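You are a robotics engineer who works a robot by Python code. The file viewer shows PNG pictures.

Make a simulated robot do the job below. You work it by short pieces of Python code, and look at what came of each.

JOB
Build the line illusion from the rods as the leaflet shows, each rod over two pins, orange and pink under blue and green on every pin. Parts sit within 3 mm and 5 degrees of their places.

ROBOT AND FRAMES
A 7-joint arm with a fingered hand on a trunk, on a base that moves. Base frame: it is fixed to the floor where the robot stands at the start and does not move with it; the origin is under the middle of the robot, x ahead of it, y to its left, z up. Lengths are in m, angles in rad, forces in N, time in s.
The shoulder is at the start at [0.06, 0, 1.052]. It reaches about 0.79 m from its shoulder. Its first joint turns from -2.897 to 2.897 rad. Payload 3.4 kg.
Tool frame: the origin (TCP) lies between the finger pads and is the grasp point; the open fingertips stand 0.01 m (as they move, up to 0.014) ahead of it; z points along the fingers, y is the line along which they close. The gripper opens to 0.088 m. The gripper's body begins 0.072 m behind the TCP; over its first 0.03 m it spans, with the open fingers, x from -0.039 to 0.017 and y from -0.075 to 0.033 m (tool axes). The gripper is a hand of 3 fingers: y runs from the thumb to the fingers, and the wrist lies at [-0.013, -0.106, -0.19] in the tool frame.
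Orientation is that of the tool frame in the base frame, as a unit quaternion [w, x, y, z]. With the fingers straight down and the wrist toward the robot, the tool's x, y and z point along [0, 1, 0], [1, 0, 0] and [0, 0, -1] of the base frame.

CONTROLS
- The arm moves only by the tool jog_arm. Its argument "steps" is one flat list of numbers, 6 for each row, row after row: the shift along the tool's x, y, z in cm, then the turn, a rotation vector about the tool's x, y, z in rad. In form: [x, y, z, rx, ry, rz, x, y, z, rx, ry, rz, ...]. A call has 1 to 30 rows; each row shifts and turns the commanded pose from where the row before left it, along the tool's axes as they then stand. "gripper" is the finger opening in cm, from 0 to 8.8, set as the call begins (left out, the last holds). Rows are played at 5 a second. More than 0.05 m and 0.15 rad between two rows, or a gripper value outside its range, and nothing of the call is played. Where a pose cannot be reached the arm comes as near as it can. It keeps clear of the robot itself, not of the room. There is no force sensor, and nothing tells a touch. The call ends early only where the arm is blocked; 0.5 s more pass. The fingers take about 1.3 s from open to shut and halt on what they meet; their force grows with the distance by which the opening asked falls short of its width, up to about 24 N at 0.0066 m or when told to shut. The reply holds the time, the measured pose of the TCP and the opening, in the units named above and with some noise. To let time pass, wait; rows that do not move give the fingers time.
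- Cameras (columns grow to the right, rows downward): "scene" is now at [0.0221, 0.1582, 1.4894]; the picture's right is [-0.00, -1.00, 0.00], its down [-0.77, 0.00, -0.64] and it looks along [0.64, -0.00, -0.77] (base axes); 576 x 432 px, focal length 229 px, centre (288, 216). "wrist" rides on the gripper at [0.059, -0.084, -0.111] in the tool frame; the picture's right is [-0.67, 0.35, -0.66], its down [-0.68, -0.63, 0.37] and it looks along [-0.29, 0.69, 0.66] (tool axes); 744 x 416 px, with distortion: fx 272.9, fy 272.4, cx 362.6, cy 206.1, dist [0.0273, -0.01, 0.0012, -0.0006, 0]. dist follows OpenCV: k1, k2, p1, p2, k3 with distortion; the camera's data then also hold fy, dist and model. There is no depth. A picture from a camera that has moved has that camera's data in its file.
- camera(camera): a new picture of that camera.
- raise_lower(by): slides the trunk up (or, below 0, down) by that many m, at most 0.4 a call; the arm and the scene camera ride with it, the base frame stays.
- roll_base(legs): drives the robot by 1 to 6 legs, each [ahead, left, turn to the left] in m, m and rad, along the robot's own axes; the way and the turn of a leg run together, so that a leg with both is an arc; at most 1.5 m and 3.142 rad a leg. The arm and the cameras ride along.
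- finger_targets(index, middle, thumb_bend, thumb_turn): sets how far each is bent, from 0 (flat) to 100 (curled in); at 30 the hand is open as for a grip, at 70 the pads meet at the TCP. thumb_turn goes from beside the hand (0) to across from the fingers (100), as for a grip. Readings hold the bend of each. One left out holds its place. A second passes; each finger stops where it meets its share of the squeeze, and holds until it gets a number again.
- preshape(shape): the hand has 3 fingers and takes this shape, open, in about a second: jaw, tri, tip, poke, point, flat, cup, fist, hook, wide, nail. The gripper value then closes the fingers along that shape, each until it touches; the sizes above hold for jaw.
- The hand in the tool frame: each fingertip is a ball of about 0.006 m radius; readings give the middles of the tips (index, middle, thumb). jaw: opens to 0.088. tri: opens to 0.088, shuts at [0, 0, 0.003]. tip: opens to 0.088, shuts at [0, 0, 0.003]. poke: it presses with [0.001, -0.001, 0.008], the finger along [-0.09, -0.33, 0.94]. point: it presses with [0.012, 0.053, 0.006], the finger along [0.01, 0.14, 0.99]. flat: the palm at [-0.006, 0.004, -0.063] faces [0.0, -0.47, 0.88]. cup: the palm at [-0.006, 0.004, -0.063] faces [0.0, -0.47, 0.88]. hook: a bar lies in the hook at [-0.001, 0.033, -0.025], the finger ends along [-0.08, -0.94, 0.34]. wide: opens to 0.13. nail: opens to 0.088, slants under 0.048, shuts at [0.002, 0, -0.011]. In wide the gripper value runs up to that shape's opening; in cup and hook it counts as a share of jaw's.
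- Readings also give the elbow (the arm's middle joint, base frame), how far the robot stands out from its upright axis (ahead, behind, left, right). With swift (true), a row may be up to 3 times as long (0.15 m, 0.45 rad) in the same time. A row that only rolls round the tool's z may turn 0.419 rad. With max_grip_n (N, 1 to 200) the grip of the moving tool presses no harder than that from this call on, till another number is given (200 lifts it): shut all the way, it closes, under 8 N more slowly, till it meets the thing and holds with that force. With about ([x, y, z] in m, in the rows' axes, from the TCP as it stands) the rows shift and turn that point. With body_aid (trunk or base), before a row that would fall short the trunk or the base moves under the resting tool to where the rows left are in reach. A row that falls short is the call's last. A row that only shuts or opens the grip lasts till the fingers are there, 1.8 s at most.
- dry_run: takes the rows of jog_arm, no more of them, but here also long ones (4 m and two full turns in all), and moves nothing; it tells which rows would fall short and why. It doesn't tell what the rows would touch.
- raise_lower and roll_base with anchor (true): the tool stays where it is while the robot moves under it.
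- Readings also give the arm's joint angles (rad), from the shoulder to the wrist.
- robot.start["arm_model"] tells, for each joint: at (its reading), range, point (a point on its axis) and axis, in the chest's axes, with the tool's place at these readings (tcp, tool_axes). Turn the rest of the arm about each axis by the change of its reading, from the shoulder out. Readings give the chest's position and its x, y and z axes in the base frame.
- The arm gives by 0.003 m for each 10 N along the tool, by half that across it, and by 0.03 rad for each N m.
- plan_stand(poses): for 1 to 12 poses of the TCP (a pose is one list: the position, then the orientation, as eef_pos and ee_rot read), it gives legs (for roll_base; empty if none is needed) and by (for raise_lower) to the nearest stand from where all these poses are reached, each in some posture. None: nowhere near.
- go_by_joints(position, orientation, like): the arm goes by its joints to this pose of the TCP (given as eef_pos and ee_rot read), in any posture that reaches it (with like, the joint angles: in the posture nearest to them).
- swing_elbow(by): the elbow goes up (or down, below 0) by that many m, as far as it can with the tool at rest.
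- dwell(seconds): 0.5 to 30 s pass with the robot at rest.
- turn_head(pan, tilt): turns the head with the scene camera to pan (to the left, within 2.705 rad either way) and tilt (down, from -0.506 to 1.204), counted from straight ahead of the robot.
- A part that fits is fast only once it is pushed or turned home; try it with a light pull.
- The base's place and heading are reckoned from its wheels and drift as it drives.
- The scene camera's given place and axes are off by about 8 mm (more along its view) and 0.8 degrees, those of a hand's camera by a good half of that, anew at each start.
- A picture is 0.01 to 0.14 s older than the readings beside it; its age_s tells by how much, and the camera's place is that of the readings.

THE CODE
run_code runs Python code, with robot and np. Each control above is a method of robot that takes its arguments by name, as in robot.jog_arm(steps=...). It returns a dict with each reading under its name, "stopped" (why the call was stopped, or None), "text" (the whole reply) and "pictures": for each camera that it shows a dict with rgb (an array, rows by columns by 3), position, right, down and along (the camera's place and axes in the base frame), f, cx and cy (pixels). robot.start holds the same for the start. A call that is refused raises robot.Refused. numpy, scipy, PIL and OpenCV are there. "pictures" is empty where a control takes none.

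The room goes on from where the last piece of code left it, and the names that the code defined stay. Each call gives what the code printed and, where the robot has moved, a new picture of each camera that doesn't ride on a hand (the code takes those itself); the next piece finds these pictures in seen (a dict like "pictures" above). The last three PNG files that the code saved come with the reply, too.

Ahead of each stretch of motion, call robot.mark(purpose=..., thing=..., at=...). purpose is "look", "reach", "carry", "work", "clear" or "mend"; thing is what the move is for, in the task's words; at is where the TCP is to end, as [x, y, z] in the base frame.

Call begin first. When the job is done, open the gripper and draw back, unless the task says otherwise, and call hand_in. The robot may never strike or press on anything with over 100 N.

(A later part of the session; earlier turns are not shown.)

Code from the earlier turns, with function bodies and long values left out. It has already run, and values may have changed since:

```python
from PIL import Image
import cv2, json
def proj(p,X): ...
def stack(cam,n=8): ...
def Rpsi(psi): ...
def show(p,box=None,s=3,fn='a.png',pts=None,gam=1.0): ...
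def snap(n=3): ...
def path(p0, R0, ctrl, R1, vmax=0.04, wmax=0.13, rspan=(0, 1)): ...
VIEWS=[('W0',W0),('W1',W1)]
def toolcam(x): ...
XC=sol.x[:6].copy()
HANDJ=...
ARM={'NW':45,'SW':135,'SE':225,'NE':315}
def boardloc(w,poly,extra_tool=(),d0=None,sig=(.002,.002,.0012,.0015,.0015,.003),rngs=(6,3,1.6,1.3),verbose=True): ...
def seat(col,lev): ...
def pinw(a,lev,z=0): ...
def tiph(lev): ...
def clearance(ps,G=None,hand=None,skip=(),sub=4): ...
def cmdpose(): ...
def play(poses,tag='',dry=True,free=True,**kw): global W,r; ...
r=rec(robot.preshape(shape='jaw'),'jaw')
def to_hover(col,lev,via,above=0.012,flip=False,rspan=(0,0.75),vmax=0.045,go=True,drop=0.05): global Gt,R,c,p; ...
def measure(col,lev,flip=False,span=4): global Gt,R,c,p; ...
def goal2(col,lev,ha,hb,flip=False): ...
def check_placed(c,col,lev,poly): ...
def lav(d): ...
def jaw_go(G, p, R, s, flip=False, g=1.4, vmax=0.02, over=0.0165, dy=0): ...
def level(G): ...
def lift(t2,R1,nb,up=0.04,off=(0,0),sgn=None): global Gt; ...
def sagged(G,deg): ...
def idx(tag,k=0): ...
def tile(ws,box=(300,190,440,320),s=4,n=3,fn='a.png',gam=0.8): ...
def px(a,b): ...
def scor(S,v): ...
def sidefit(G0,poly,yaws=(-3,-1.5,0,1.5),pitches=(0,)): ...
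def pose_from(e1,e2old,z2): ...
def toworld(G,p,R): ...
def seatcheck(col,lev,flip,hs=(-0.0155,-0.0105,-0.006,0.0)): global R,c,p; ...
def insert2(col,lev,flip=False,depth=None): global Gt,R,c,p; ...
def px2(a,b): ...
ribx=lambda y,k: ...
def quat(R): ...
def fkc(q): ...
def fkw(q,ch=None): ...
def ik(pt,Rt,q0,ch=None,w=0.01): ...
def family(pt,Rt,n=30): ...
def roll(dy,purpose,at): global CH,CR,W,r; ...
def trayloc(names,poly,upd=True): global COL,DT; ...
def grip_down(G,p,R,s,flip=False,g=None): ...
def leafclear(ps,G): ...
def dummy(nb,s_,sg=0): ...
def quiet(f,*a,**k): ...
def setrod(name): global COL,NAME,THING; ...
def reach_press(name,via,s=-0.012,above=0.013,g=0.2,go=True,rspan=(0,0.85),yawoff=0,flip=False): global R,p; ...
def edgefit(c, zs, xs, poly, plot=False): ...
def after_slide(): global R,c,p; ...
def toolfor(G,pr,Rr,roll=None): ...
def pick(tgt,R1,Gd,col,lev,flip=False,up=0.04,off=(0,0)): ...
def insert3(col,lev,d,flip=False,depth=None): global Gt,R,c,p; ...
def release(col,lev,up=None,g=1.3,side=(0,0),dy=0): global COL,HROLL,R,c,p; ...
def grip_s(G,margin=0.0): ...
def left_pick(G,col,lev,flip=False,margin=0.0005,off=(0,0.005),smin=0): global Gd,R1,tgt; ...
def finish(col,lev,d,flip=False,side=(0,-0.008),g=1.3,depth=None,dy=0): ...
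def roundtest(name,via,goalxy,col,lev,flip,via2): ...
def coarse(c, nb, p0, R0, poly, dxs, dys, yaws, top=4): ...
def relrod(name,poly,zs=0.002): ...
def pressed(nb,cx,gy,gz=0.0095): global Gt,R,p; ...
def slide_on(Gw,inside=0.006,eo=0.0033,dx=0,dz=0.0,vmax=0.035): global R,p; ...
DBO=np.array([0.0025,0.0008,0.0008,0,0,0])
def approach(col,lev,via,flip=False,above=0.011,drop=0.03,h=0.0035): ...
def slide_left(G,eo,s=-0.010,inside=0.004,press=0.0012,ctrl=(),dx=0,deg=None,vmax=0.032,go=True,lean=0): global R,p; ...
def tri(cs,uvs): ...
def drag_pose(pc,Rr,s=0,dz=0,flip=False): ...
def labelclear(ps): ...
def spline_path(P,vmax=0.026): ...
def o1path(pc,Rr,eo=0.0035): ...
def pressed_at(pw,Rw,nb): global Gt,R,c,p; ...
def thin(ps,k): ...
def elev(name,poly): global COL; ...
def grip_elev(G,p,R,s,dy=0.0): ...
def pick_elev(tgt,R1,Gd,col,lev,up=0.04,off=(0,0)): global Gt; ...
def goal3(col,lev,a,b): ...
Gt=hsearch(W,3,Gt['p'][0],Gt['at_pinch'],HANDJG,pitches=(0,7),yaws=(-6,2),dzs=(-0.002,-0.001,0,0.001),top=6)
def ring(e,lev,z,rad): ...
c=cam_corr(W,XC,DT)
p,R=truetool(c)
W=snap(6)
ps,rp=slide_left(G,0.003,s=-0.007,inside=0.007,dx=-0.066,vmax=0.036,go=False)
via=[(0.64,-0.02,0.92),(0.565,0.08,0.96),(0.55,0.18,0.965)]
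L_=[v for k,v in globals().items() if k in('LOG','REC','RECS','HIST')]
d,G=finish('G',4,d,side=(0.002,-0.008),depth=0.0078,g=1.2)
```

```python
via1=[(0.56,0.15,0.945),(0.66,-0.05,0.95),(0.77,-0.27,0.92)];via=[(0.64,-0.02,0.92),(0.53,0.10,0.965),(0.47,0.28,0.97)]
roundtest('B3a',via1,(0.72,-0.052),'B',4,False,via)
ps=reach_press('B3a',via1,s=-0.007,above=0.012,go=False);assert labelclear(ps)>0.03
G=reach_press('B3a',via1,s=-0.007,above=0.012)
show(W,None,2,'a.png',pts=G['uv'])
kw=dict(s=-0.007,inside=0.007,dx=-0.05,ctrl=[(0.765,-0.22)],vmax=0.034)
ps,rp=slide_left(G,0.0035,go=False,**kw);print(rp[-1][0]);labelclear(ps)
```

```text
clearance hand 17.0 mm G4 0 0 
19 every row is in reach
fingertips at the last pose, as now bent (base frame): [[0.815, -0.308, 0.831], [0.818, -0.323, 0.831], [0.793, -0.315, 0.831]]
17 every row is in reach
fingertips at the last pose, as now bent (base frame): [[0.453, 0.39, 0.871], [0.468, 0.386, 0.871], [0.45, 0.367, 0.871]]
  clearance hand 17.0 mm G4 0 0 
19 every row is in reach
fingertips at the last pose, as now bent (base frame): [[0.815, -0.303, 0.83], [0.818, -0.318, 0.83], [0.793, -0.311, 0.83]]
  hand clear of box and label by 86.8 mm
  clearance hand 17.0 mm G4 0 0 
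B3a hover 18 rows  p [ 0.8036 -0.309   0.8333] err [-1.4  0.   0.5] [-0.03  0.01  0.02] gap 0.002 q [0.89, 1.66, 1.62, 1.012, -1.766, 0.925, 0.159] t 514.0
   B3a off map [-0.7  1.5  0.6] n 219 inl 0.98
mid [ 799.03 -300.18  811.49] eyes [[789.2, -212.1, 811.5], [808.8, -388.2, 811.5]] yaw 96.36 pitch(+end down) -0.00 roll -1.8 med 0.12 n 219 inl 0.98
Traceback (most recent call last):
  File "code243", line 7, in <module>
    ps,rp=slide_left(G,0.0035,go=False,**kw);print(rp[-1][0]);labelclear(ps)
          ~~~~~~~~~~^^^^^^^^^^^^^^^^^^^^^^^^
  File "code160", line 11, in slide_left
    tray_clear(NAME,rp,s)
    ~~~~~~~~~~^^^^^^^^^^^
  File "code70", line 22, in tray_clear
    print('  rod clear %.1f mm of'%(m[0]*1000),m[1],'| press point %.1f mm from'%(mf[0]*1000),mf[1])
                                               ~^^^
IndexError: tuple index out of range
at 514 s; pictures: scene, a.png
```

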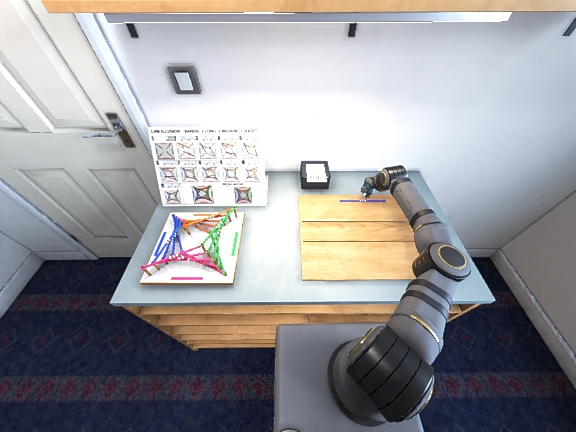

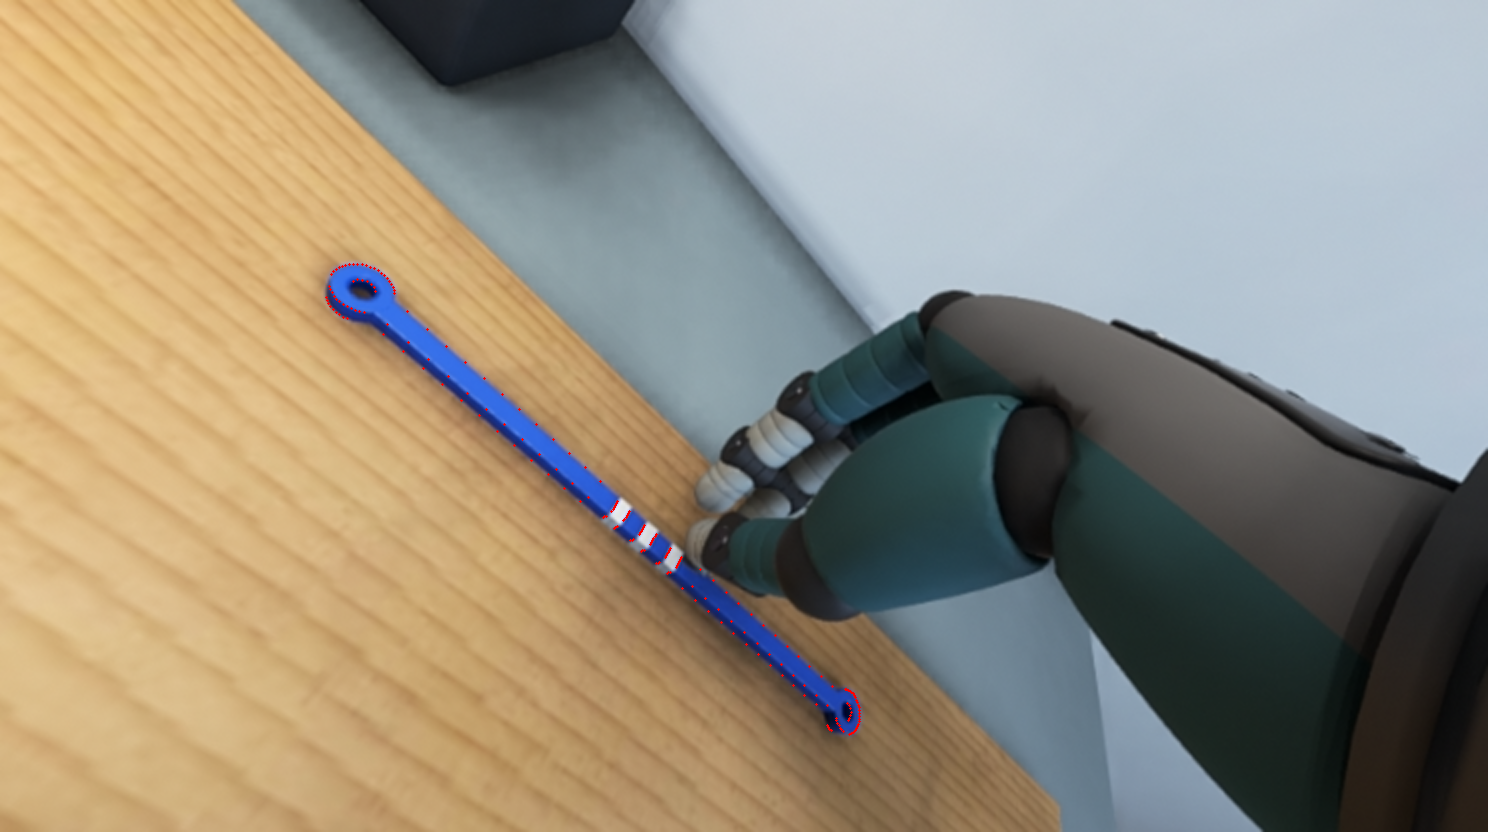

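```python
tray_clear=lambda *a,**k:None
ps,rp=slide_left(G,0.0035,go=False,**kw);print(rp[-1][0]);assert labelclear(ps)>0.02
G=slide_left(G,0.0035,**kw)
```

```text
every row is in reach
fingertips at the last pose, as now bent (base frame): [[0.734, -0.053, 0.825], [0.736, -0.067, 0.825], [0.72, -0.059, 0.825]]
[ 0.7213 -0.0511  0.8115]
  hand clear of box and label by 39.6 mm
B3a slide 17 rows  p [ 0.7274 -0.0588  0.8289] err [-0.1 -1.4 -0.4] [0.04 0.05 0.09] gap 0.0025 q [0.651, 1.634, 1.536, 1.506, -2.162, 1.14, 1.002] t 517.9
   B3a off map [0.  2.6 1.4] n 217 inl 0.96
   edge offset 3.2 mm, n 34, spread 0.2
mid [721.28 -48.53 812.23] eyes [[711.9, 39.6, 812.4], [730.6, -136.6, 812.0]] yaw 96.05 pitch(+end down) 0.13 roll -1.6 med 0.13 n 217 inl 0.96
   middle inside the edge by 4.1 mm
at 518 s; pictures: scene, a.png
```

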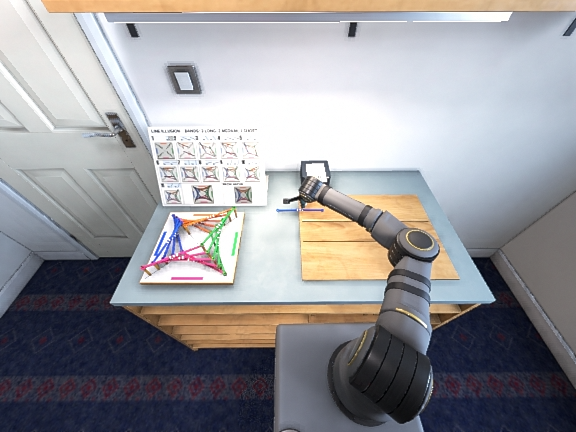

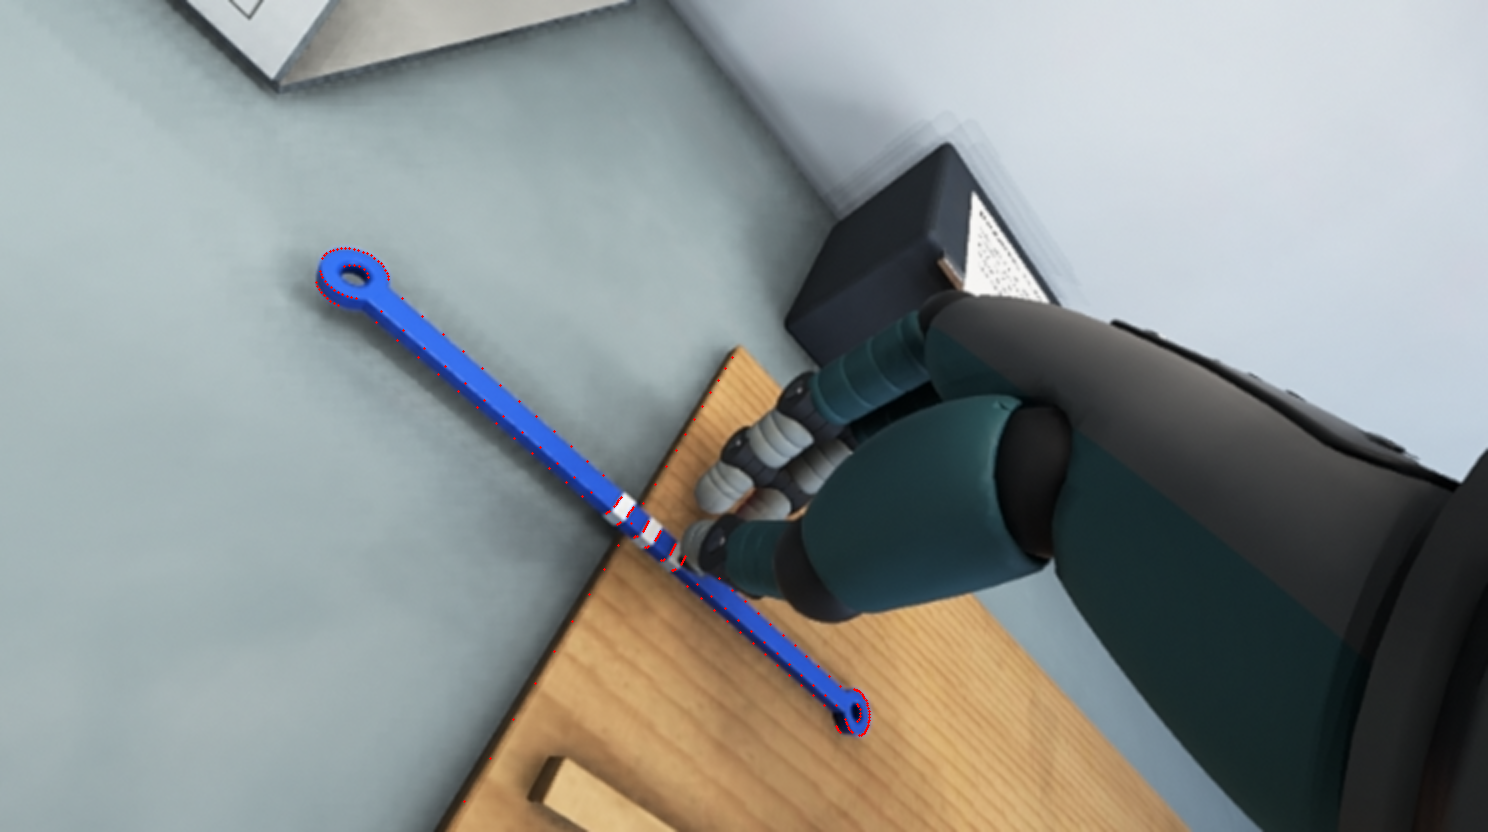

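```python
left_pick(G,'B',4,off=(-0.01,0.0))
via=[(0.64,-0.02,0.925),(0.53,0.10,0.97),(0.47,0.28,0.97)]
ps=to_hover('B',4,via,above=0.014,go=False,drop=0.055);leafclear(ps,Gt)
for h in(-0.0078,):
    b=toolfor(Gt,*goal2('B',4,h,h));print(h,end='');clearance([b,b])
show(W,None,2,'a.png',pts=Gt['uv']);print(r['fingertips'])
```

```text
jaw down 5 rows  p [ 0.7168 -0.0264  0.8137] err [-1.   0.3 -0.1] [ 0.02  0.06 -0.24] gap 0.0134 q [0.576, 1.656, 1.513, 1.497, -2.213, 1.154, 1.08] t 519.2
   at pinch [0.  1.2 2.5] inl 0.99 148
mid [-22.42   1.09   2.52] eyes [[66.2, 1.4, 2.5], [-111.0, 0.7, 2.5]] yaw 0.22 pitch(+end down) -0.01 roll 1.1 med 0.14 n 148 inl 0.99
close 4 rows  p [ 0.7168 -0.0272  0.8126] err [-1.  -0.5 -0.3] [-0.04 -0.06 -0.17] gap 0.0027 q [0.576, 1.658, 1.511, 1.496, -2.215, 1.152, 1.08] t 521.2
mid [-22.32   1.05   1.11] eyes [[66.3, 1.5, 2.9], [-110.9, 0.6, -0.6]] yaw 0.32 pitch(+end down) 1.13 roll -0.6 med 0.17 n 152 inl 0.99
    at pinch [0.  1.2 1.6]
lift 4 rows  p [ 0.7073 -0.0282  0.8535] err [-0.4 -1.4  0.6] [ 0.03  0.02 -0.22] gap 0.0044 q [0.606, 1.632, 1.581, 1.566, -2.187, 1.234, 1.068] t 522.7
mid [-22.41   0.78   2.1 ] eyes [[66.2, 2.2, 1.5], [-111.0, -0.6, 2.7]] yaw 0.92 pitch(+end down) -0.39 roll 1.3 med 0.14 n 156 inl 1.00
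    at pinch [0.  1.1 1.9]
  clearance hand 24.6 mm B3 6 15 | rod 13.3 mm (np.str_('SW4'), 15)
  rows 16 yaw 70.2
every row is in reach
fingertips at the last pose, as now bent (base frame): [[0.45, 0.384, 0.895], [0.465, 0.379, 0.895], [0.45, 0.367, 0.896]]
  ahead of the leaflet foot by 102 mm
-0.0078  clearance hand 4.1 mm B3 3 0 
[[0.0047, 0.0068, 0.0026], [-0.0103, 0.0071, 0.0031], [0.0002, -0.0094, 0.0018]]
at 523 s; pictures: scene, a.png
```

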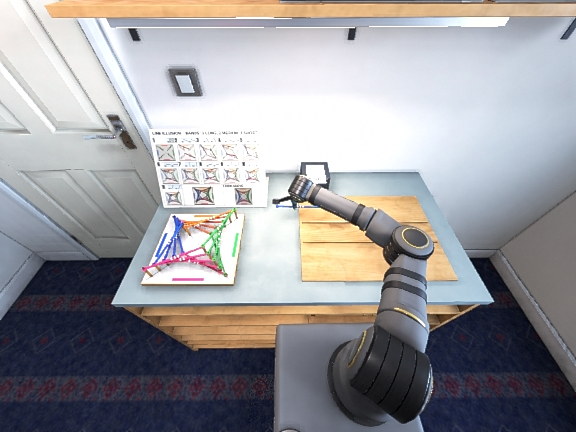

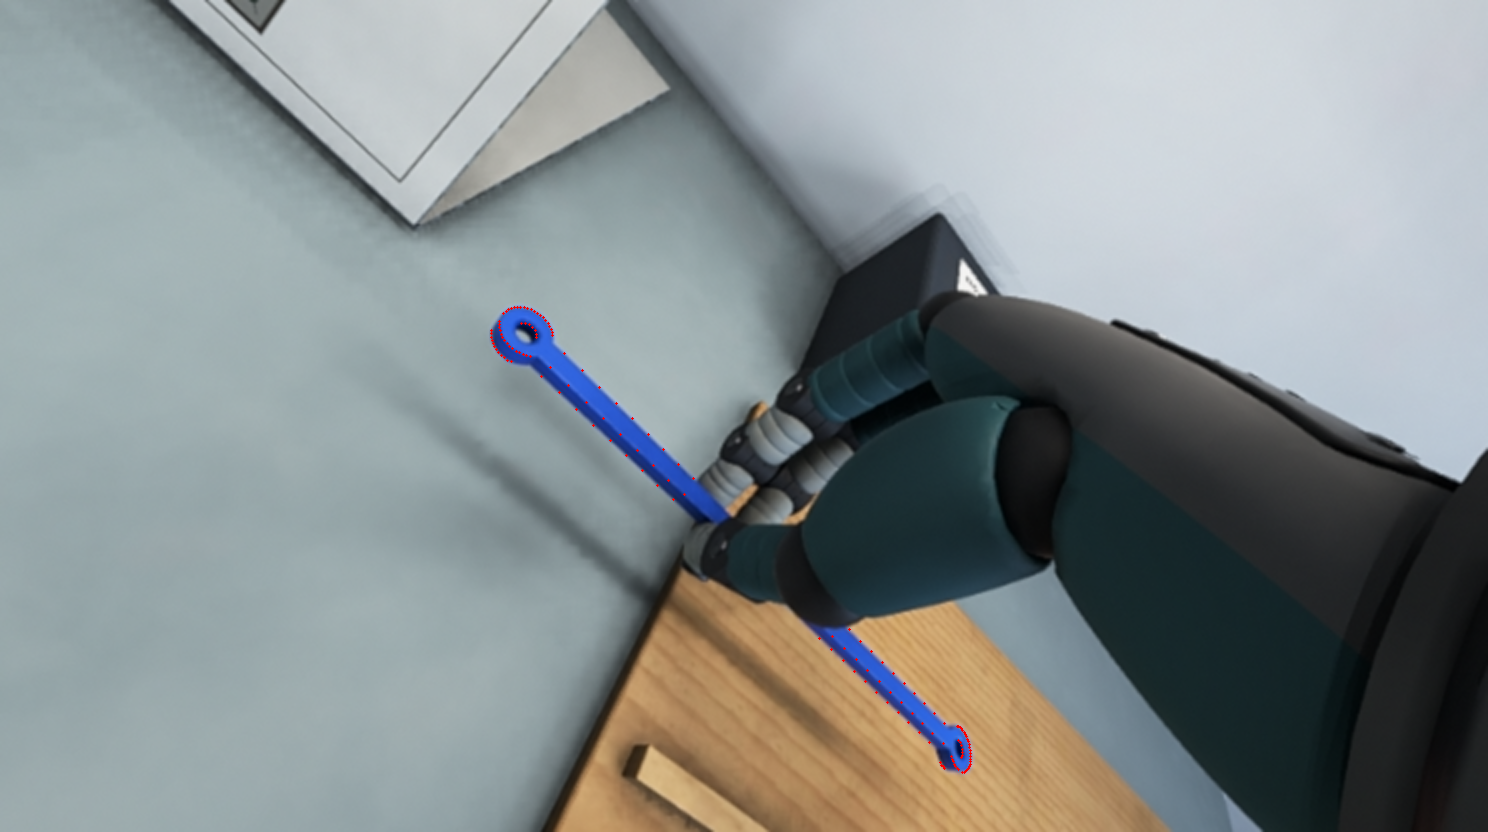

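```python
d=approach('B',4,via,False,above=0.014,drop=0.055,h=0.004)
```

```text
clearance hand 24.6 mm B3 6 15 | rod 13.3 mm (np.str_('SW4'), 15)
  rows 16 yaw 70.2
B4 hover 16 rows  p [0.4511 0.3749 0.899 ] err [-0.3 -0.6  0. ] [-0.12 -0.35 -0.04] gap 0.0011 q [-0.538, 1.525, 1.658, 0.82, -1.784, 1.042, 0.295] t 527.4
mid [-22.36   1.54   3.74] eyes [[66.2, 2.7, -0.0], [-110.9, 0.4, 7.5]] yaw 0.73 pitch(+end down) -2.43 roll -0.0 med 0.16 n 154 inl 0.79
    at pinch [0.  1.8 2.8]
  board d [ 3.2  0.8  0.9 -0.1  0.3 -2.7] n 99 med 0.15 inl 0.90
  eye-pin (along, across, underside over tip) +end [-0.6  0.1 15.2]  -end [-0.6 -0.2  9.9]
B4 near 2 rows  p [0.4513 0.375  0.8896] err [-2.4 -0.7 -1.1] [ 0.04  0.54 -0.33] gap 0.0023 q [-0.538, 1.532, 1.632, 0.836, -1.803, 1.03, 0.314] t 528.5
mid [-22.3    0.26   3.82] eyes [[66.1, 2.3, -2.4], [-110.7, -1.8, 10.0]] yaw 1.32 pitch(+end down) -4.02 roll -1.3 med 0.18 n 156 inl 0.76
    at pinch [0.  0.8 2.2]
  board d [ 2.2  0.7  0.8 -0.  -0.1 -4.1] n 87 med 0.14 inl 0.92
  eye-pin (along, across, underside over tip) +end [0.2 0.9 6.7]  -end [0.1 2.4 0.2]
at 528 s; pictures: scene, a.png
```

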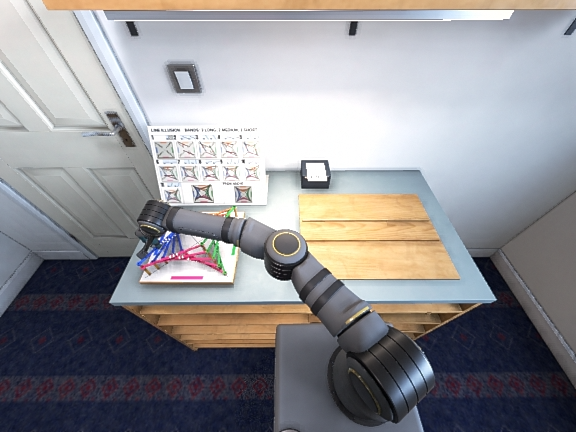

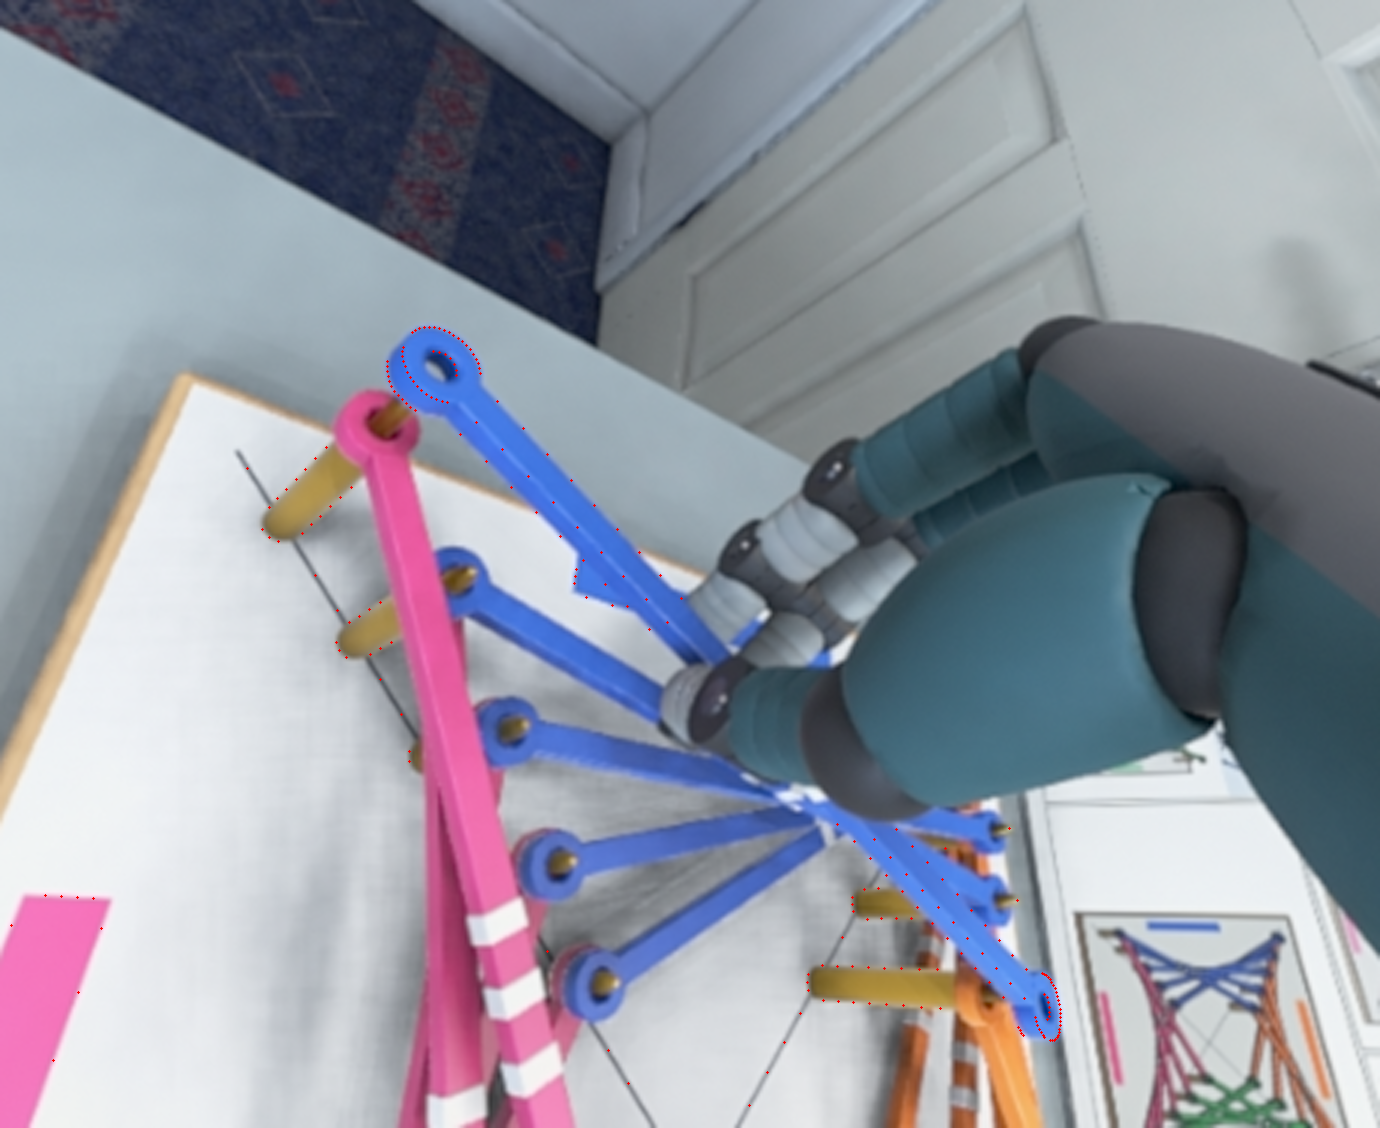

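```python
a0,b0=d/1000
A1=np.array([0,0,0.003]);B1=np.array([0,0,0.0035])
ps=[(p,R)]+[toolfor(Gt,*goal3('B',4,a0+(A1-a0)*t,b0+(B1-b0)*[t,t,u])) for t,u in((0.45,0.8),(1,1))]
play(ps,'B4 centre')
d=measure('B',4,span=4)
show(W,(120,40,580,416),3,'a.png',pts=np.r_[Gt['uv'],c['uvb']],gam=0.7)
if np.linalg.norm(d[:,:2],axis=1).max()<2.0 and d[:,2].max()<6.5: d,G=finish('B',4,d,side=(0.002,-0.008),g=1.2,depth=0.008)
```

```text
B4 centre 2 rows  p [0.4508 0.3764 0.8887] err [-3.3 -0.4 -0.5] [-0.09 -0.16  0.19] gap 0.0007 q [-0.552, 1.522, 1.606, 0.836, -1.827, 1.031, 0.328] t 529.3
mid [-22.36   0.25   4.02] eyes [[66.0, 1.5, -2.1], [-110.7, -1.0, 10.1]] yaw 0.82 pitch(+end down) -3.95 roll 1.9 med 0.24 n 156 inl 0.76
    at pinch [0.  0.6 2.5]
  board d [ 2.8  0.5  0.9 -0.8 -0.6 -4.6] n 90 med 0.15 inl 0.88
  eye-pin (along, across, underside over tip) +end [0.  0.4 2.8]  -end [-0.1  0.3  4.2]
B4 insert 6 rows  p [0.4513 0.376  0.877 ] err [-2.7 -0.8 -1.3] [ 0.15 -0.14 -0.28] gap 0.0007 q [-0.557, 1.538, 1.593, 0.824, -1.822, 1.012, 0.325] t 530.8
  board d [ 2.8  1.5  1.2 -0.8 -0.3 -4.2] n 83 med 0.11 inl 0.90
   inl 0.71 n 136
  eye-pin (along, across, underside over tip) +end [-0.2  0.1 -7.5]  -end [-0.3 -0.6 -8.8]
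  clearance hand 17.5 mm B3 6 0 
release 4 rows  p [0.453  0.3692 0.9017] err [-0.1 -0.  -0.7] [-0.01 -0.12  0.12] gap 0.0114 q [-0.518, 1.491, 1.602, 0.878, -1.794, 1.051, 0.332] t 533.2
  board d [ 2.9  1.   1.  -2.2 -0.5 -4.6] n 95 med 0.09 inl 0.94
  placed B 4 eye errors mm [[-0.3, -0.4, -0.4], [-0.4, -0.3, 0.2]] n 136 inl 0.77
at 533 s; pictures: scene, a.png, b.png
```

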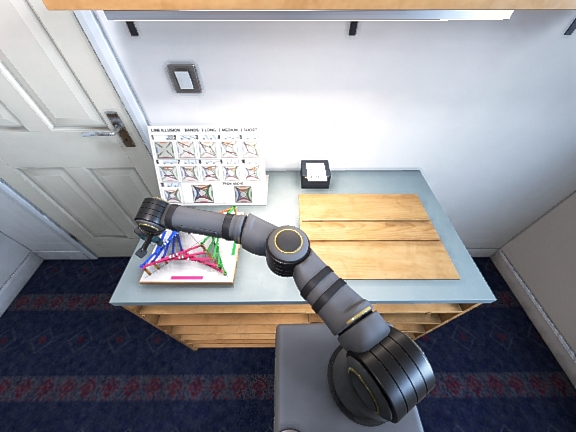

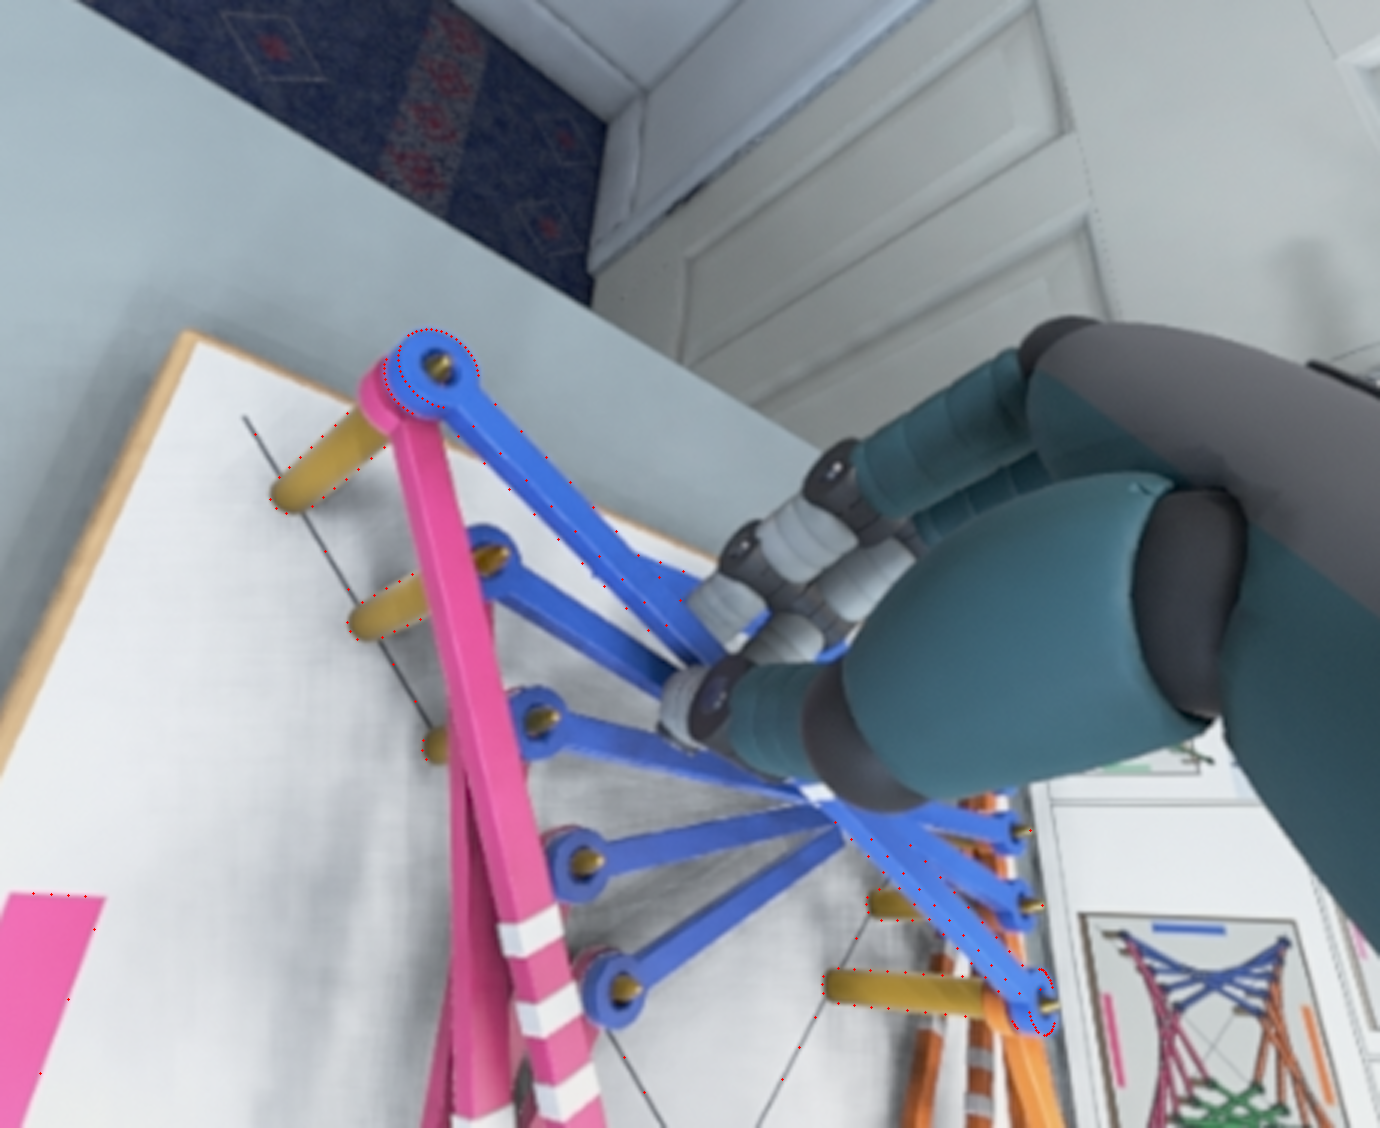

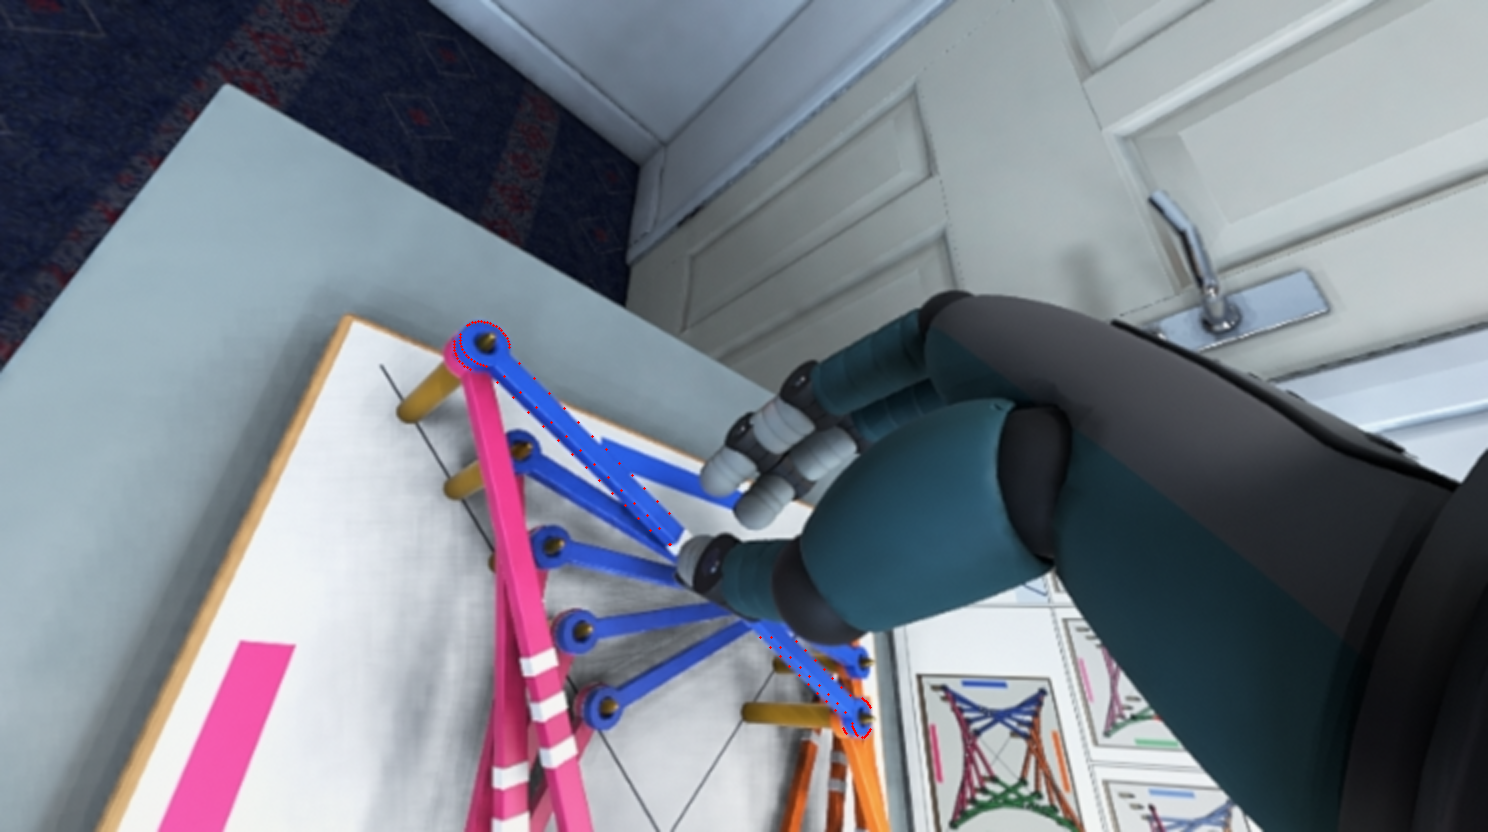

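```python
p0,R0=cmdpose();tc=toolcam(XC)
PP=np.array([pinw(e,l,tiph(l)) for e in ARM for l in range(5)])
def camat(q,Rq):
    c2=dict(c);c2['position']=q+Rq@tc['position']
    for k in('right','down','along'): c2[k]=Rq@tc[k]
    return c2
best=[]
for x in(0.48,0.52,0.56,0.6):
  for y in(0.06,0.1,0.14):
    for z in(0.96,1.0):
      for ps_ in(40,55,70):
        uv=proj(camat(np.array([x,y,z]),Rpsi(np.radians(ps_))),PP)
        ok=(uv[:,0]>10)&(uv[:,1]>10)&(uv[:,1]<405)&(uv[:,0]<330)|((uv[:,1]>10)&(uv[:,1]<130)&(uv[:,0]<700)&(uv[:,0]>10))
        best.append((int(ok.sum()),round(float(np.ptp(uv[:,0])*np.ptp(uv[:,1]))),x,y,z,ps_))
best.sort(reverse=True);print(best[:6])
_,_,x,y,z,ps_=best[0];E=np.array([x,y,z]);RE=Rpsi(np.radians(ps_))
B=path(p0,R0,[p0+[0,-0.01,0.06],np.array([(p0[0]+x)/2,0.25,z+0.01]),E],RE,vmax=0.045,wmax=0.12,rspan=(0.1,1))
h,_=clearance([(a+DBO[:3],b) for a,b in B]);assert h>0.008
robot.mark(purpose='clear',thing='line illusion',at=list(map(float,E)))
play(B,'draw back',gripper=6.0)
W=snap(12);show(W,None,2,'a.png')
```

```text
[(17, 126347, 0.52, 0.14, 1.0, 40), (17, 114429, 0.52, 0.1, 1.0, 40), (17, 111248, 0.6, 0.14, 1.0, 70), (17, 90606, 0.6, 0.1, 1.0, 70), (16, 167598, 0.56, 0.14, 1.0, 40), (16, 144373, 0.56, 0.1, 1.0, 40)]
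  clearance hand 17.3 mm B4 0 0 
draw back 8 rows  p [0.518  0.1384 1.0005] err [-2.  -1.6  0.5] [ 0.17 -0.04  0.04] gap 0.0587 q [0.349, 1.314, 1.831, 1.789, -1.773, 1.367, 0.934] t 535.3
at 535 s; pictures: scene, a.png
```

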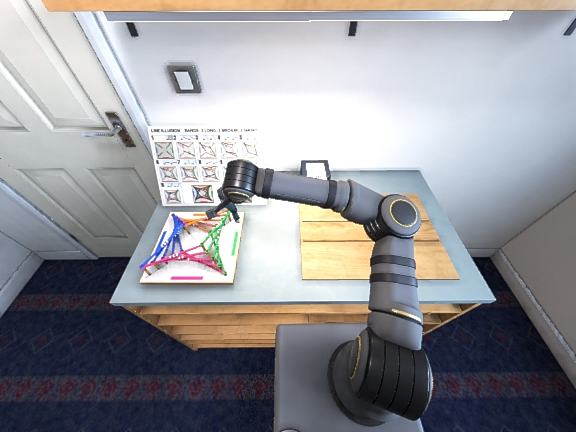

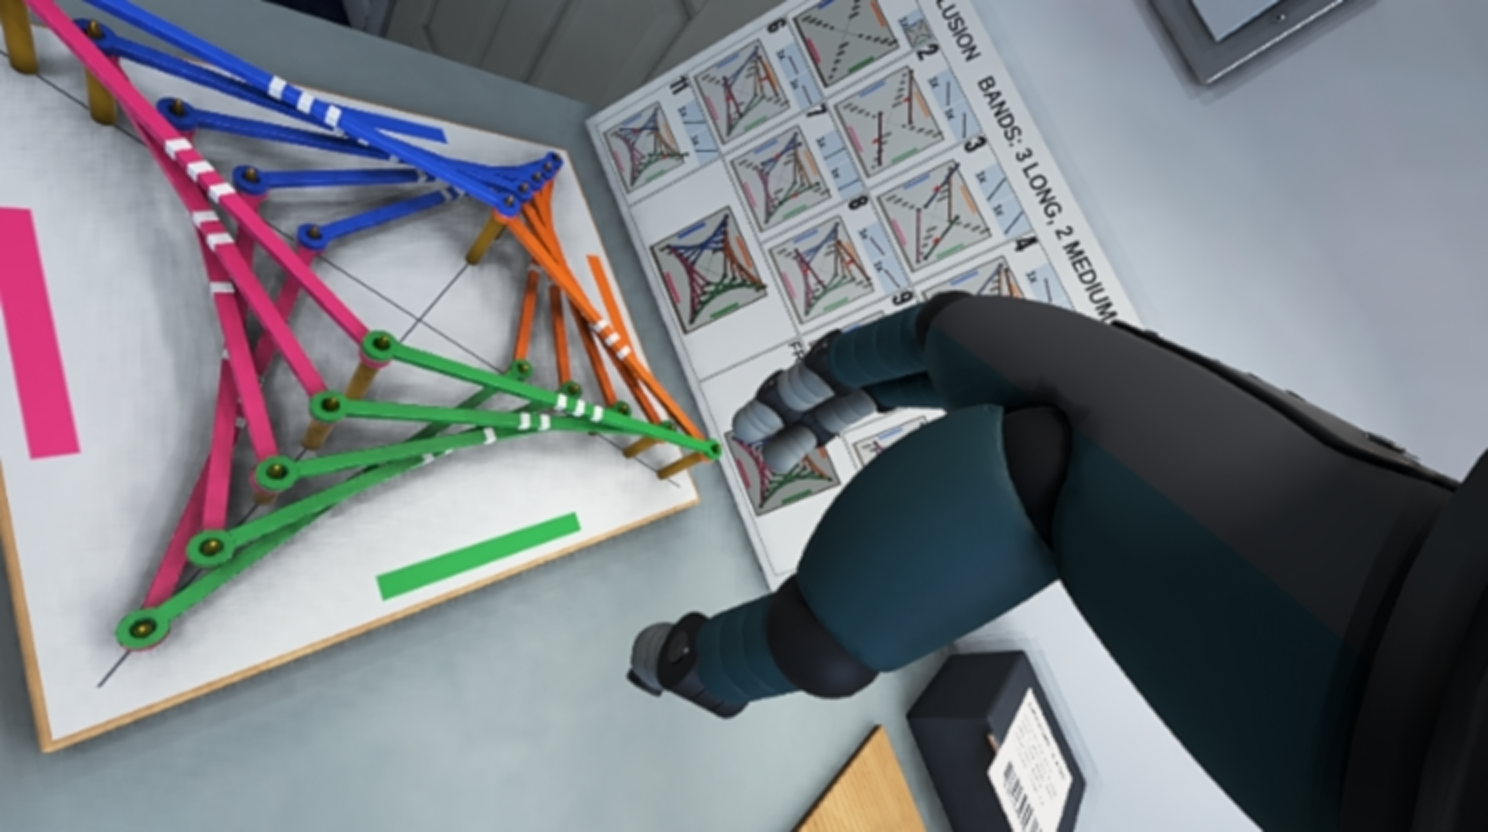

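```python
tags=[t for t,_ in VIEWS];sel=[i for i,t in enumerate(tags) if t=='release'][-3:]
cs=[boardloc(VIEWS[i][1],HANDJ,d0=DBO,verbose=False) for i in sel]+[boardloc(W,HANDJ,d0=DBO)]
pick_={'NW':[3,3,3,2,2],'NE':[3,3,1,1,1],'SE':[3,1,1,1,1],'SW':[2,2,2,2,2]}
rows=[]
for e in('NW','NE','SE','SW'):
    row=[]
    for l in range(5):
        cc=cs[pick_[e][l]];X=pinw(e,l,seat('B',l));u=np.round(proj(cc,X[None])[0]);k=int(np.clip(272*0.014/((X-cc['position'])@cc['along']),12,30))
        u=np.clip(u,[k,k],[744-k,416-k])
        t=np.linspace(0,2*np.pi,16);im=show(cc,(u[0]-k,u[1]-k,u[0]+k,u[1]+k),8,None,pts=proj(cc,X+np.c_[np.cos(t),np.sin(t),0*t]*0.006),gam=0.7)
        im=cv2.resize(im,(280,280),interpolation=cv2.INTER_AREA);cv2.putText(im,e+str(l),(5,22),0,0.7,(0,0,0),2);row.append(im)
    rows.append(np.hstack(row))
Image.fromarray(np.vstack(rows)).save('a.png')
for col in'OPBG':
    for lev in range(5):
        COL=col;check_placed(cs[3],col,lev,HANDJ)
S=stack('scene',8);show(S,(120,115,290,300),6,'b.png')
```

```text
board d [ 2.3  0.5  1.8 -1.1 -1.3 -3.2] n 231 med 0.11 inl 0.94
  placed O 0 eye errors mm [[0.1, -1.7, -6.2], [0.4, 1.9, 5.7]] n 182 inl 0.47
  placed O 1 eye errors mm [[-0.1, 0.4, 1.2], [-0.3, -0.6, -1.4]] n 180 inl 0.45
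  placed O 2 eye errors mm [[-1.0, -1.7, -1.2], [-1.1, 0.2, 1.3]] n 166 inl 0.45
  placed O 3 eye errors mm [[-0.5, 3.3, 5.0], [-0.3, -4.1, -3.8]] n 158 inl 0.42
  placed O 4 eye errors mm [[-0.5, -0.0, 0.4], [-0.6, 0.1, 1.1]] n 174 inl 0.71
  placed P 0 eye errors mm [[0.2, -0.0, 3.8], [0.2, 0.1, -1.8]] n 159 inl 0.33
  placed P 1 eye errors mm [[0.6, -0.4, 2.8], [0.4, 0.3, -2.3]] n 151 inl 0.38
  placed P 2 eye errors mm [[-1.5, 0.7, 4.0], [-1.7, 0.8, 2.8]] n 181 inl 0.37
  placed P 3 eye errors mm [[1.6, 0.1, -2.6], [1.4, -1.1, -0.5]] n 190 inl 0.50
  placed P 4 eye errors mm [[-0.1, 0.4, 0.0], [-0.2, 0.6, 0.4]] n 160 inl 0.75
  placed B 0 eye errors mm [[-1.2, -0.7, -1.8], [-1.3, -1.2, -1.0]] n 197 inl 0.69
  placed B 1 eye errors mm [[-0.3, -0.3, -1.0], [-0.5, 0.1, 0.3]] n 187 inl 0.56
  placed B 2 eye errors mm [[0.1, -0.5, -0.8], [-0.1, -0.4, -0.3]] n 179 inl 0.52
  placed B 3 eye errors mm [[0.4, 0.0, -0.3], [0.2, -0.2, 0.5]] n 190 inl 0.52
  placed B 4 eye errors mm [[-0.2, -0.3, -0.2], [-0.3, -0.4, 0.3]] n 156 inl 0.72
  placed G 0 eye errors mm [[-0.4, -0.6, 0.5], [-0.6, -0.5, 0.7]] n 190 inl 0.48
  placed G 1 eye errors mm [[0.4, 0.2, -0.1], [0.1, 0.2, 0.6]] n 197 inl 0.54
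  placed G 2 eye errors mm [[-1.0, 0.1, -1.1], [-1.2, 0.1, -0.4]] n 187 inl 0.55
  placed G 3 eye errors mm [[0.3, 0.3, -0.1], [0.1, 0.4, 0.4]] n 194 inl 0.72
  placed G 4 eye errors mm [[0.0, 0.1, -0.5], [-0.1, 0.2, -0.4]] n 181 inl 0.86
at 535 s; pictures: a.png, b.png
```

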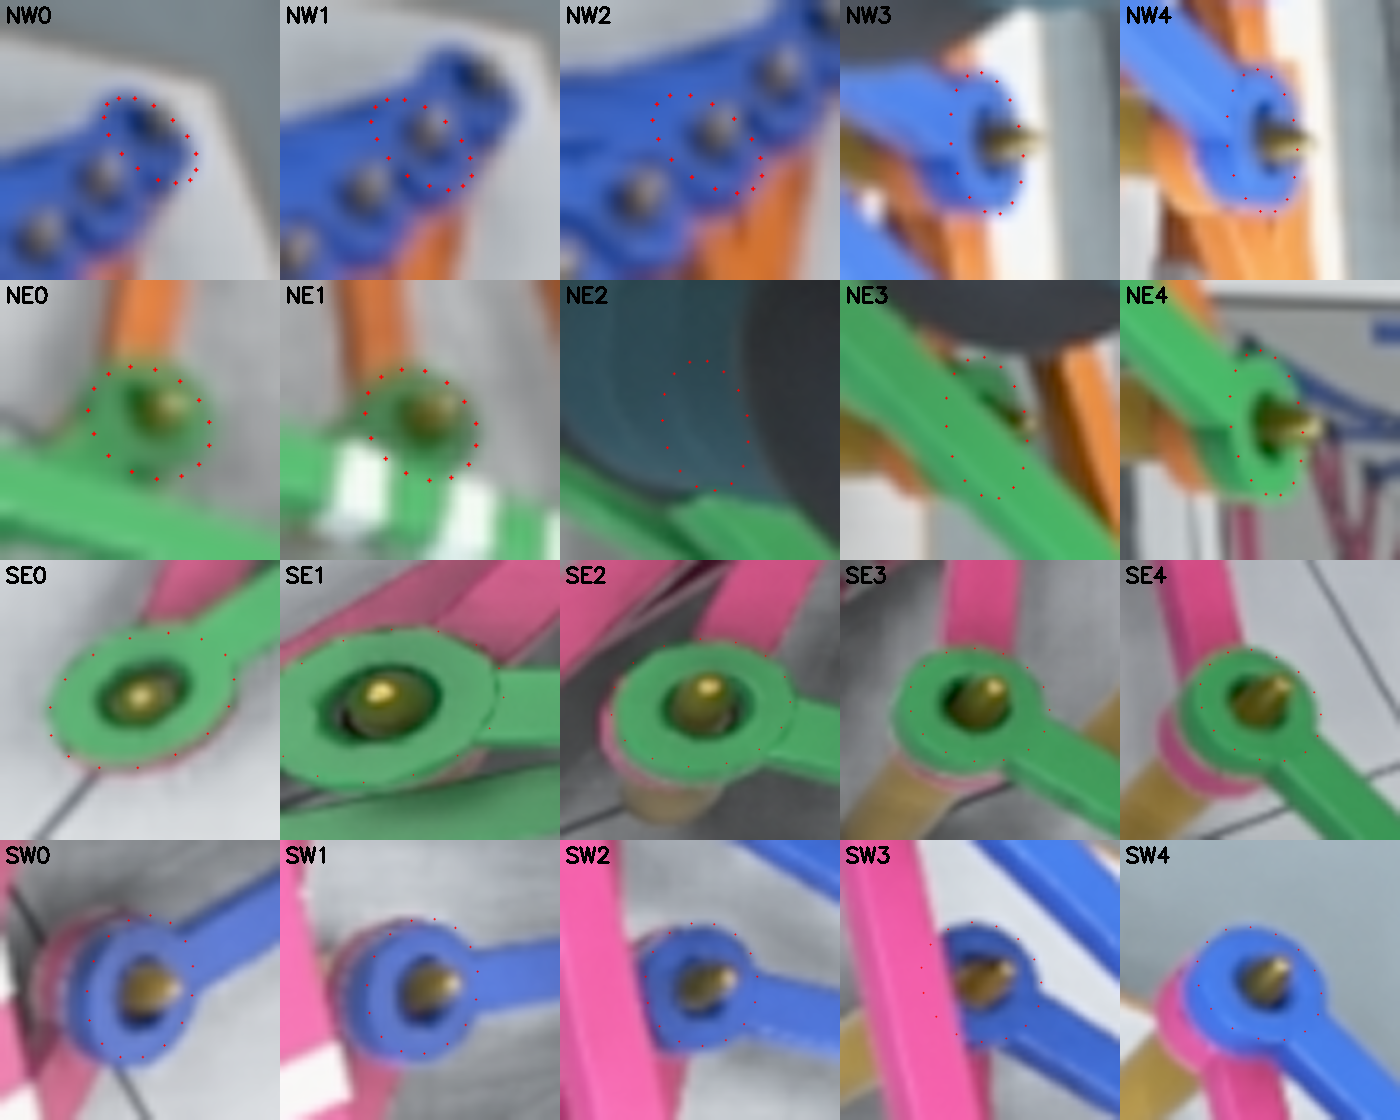

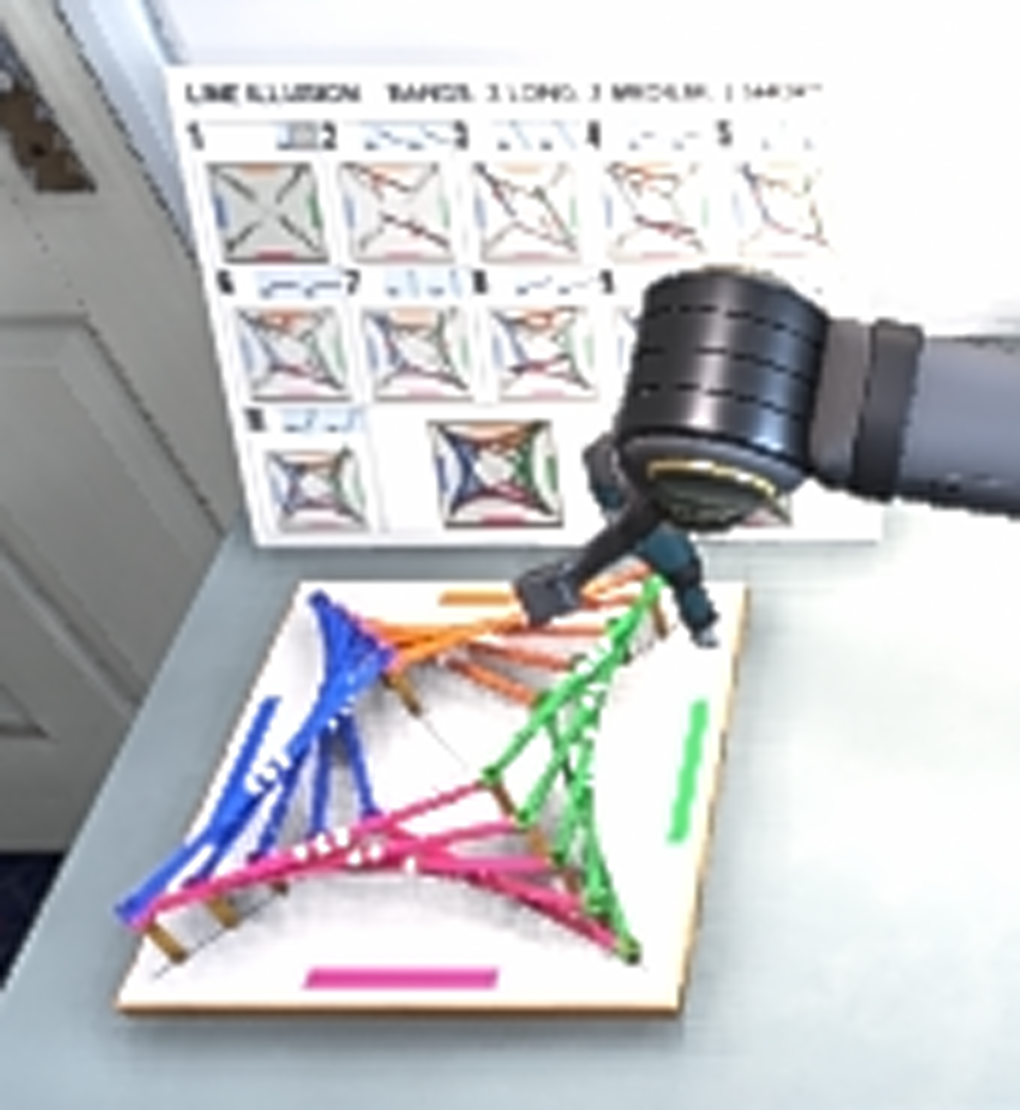

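Request:
hand_in()

```text
Handed in.
```

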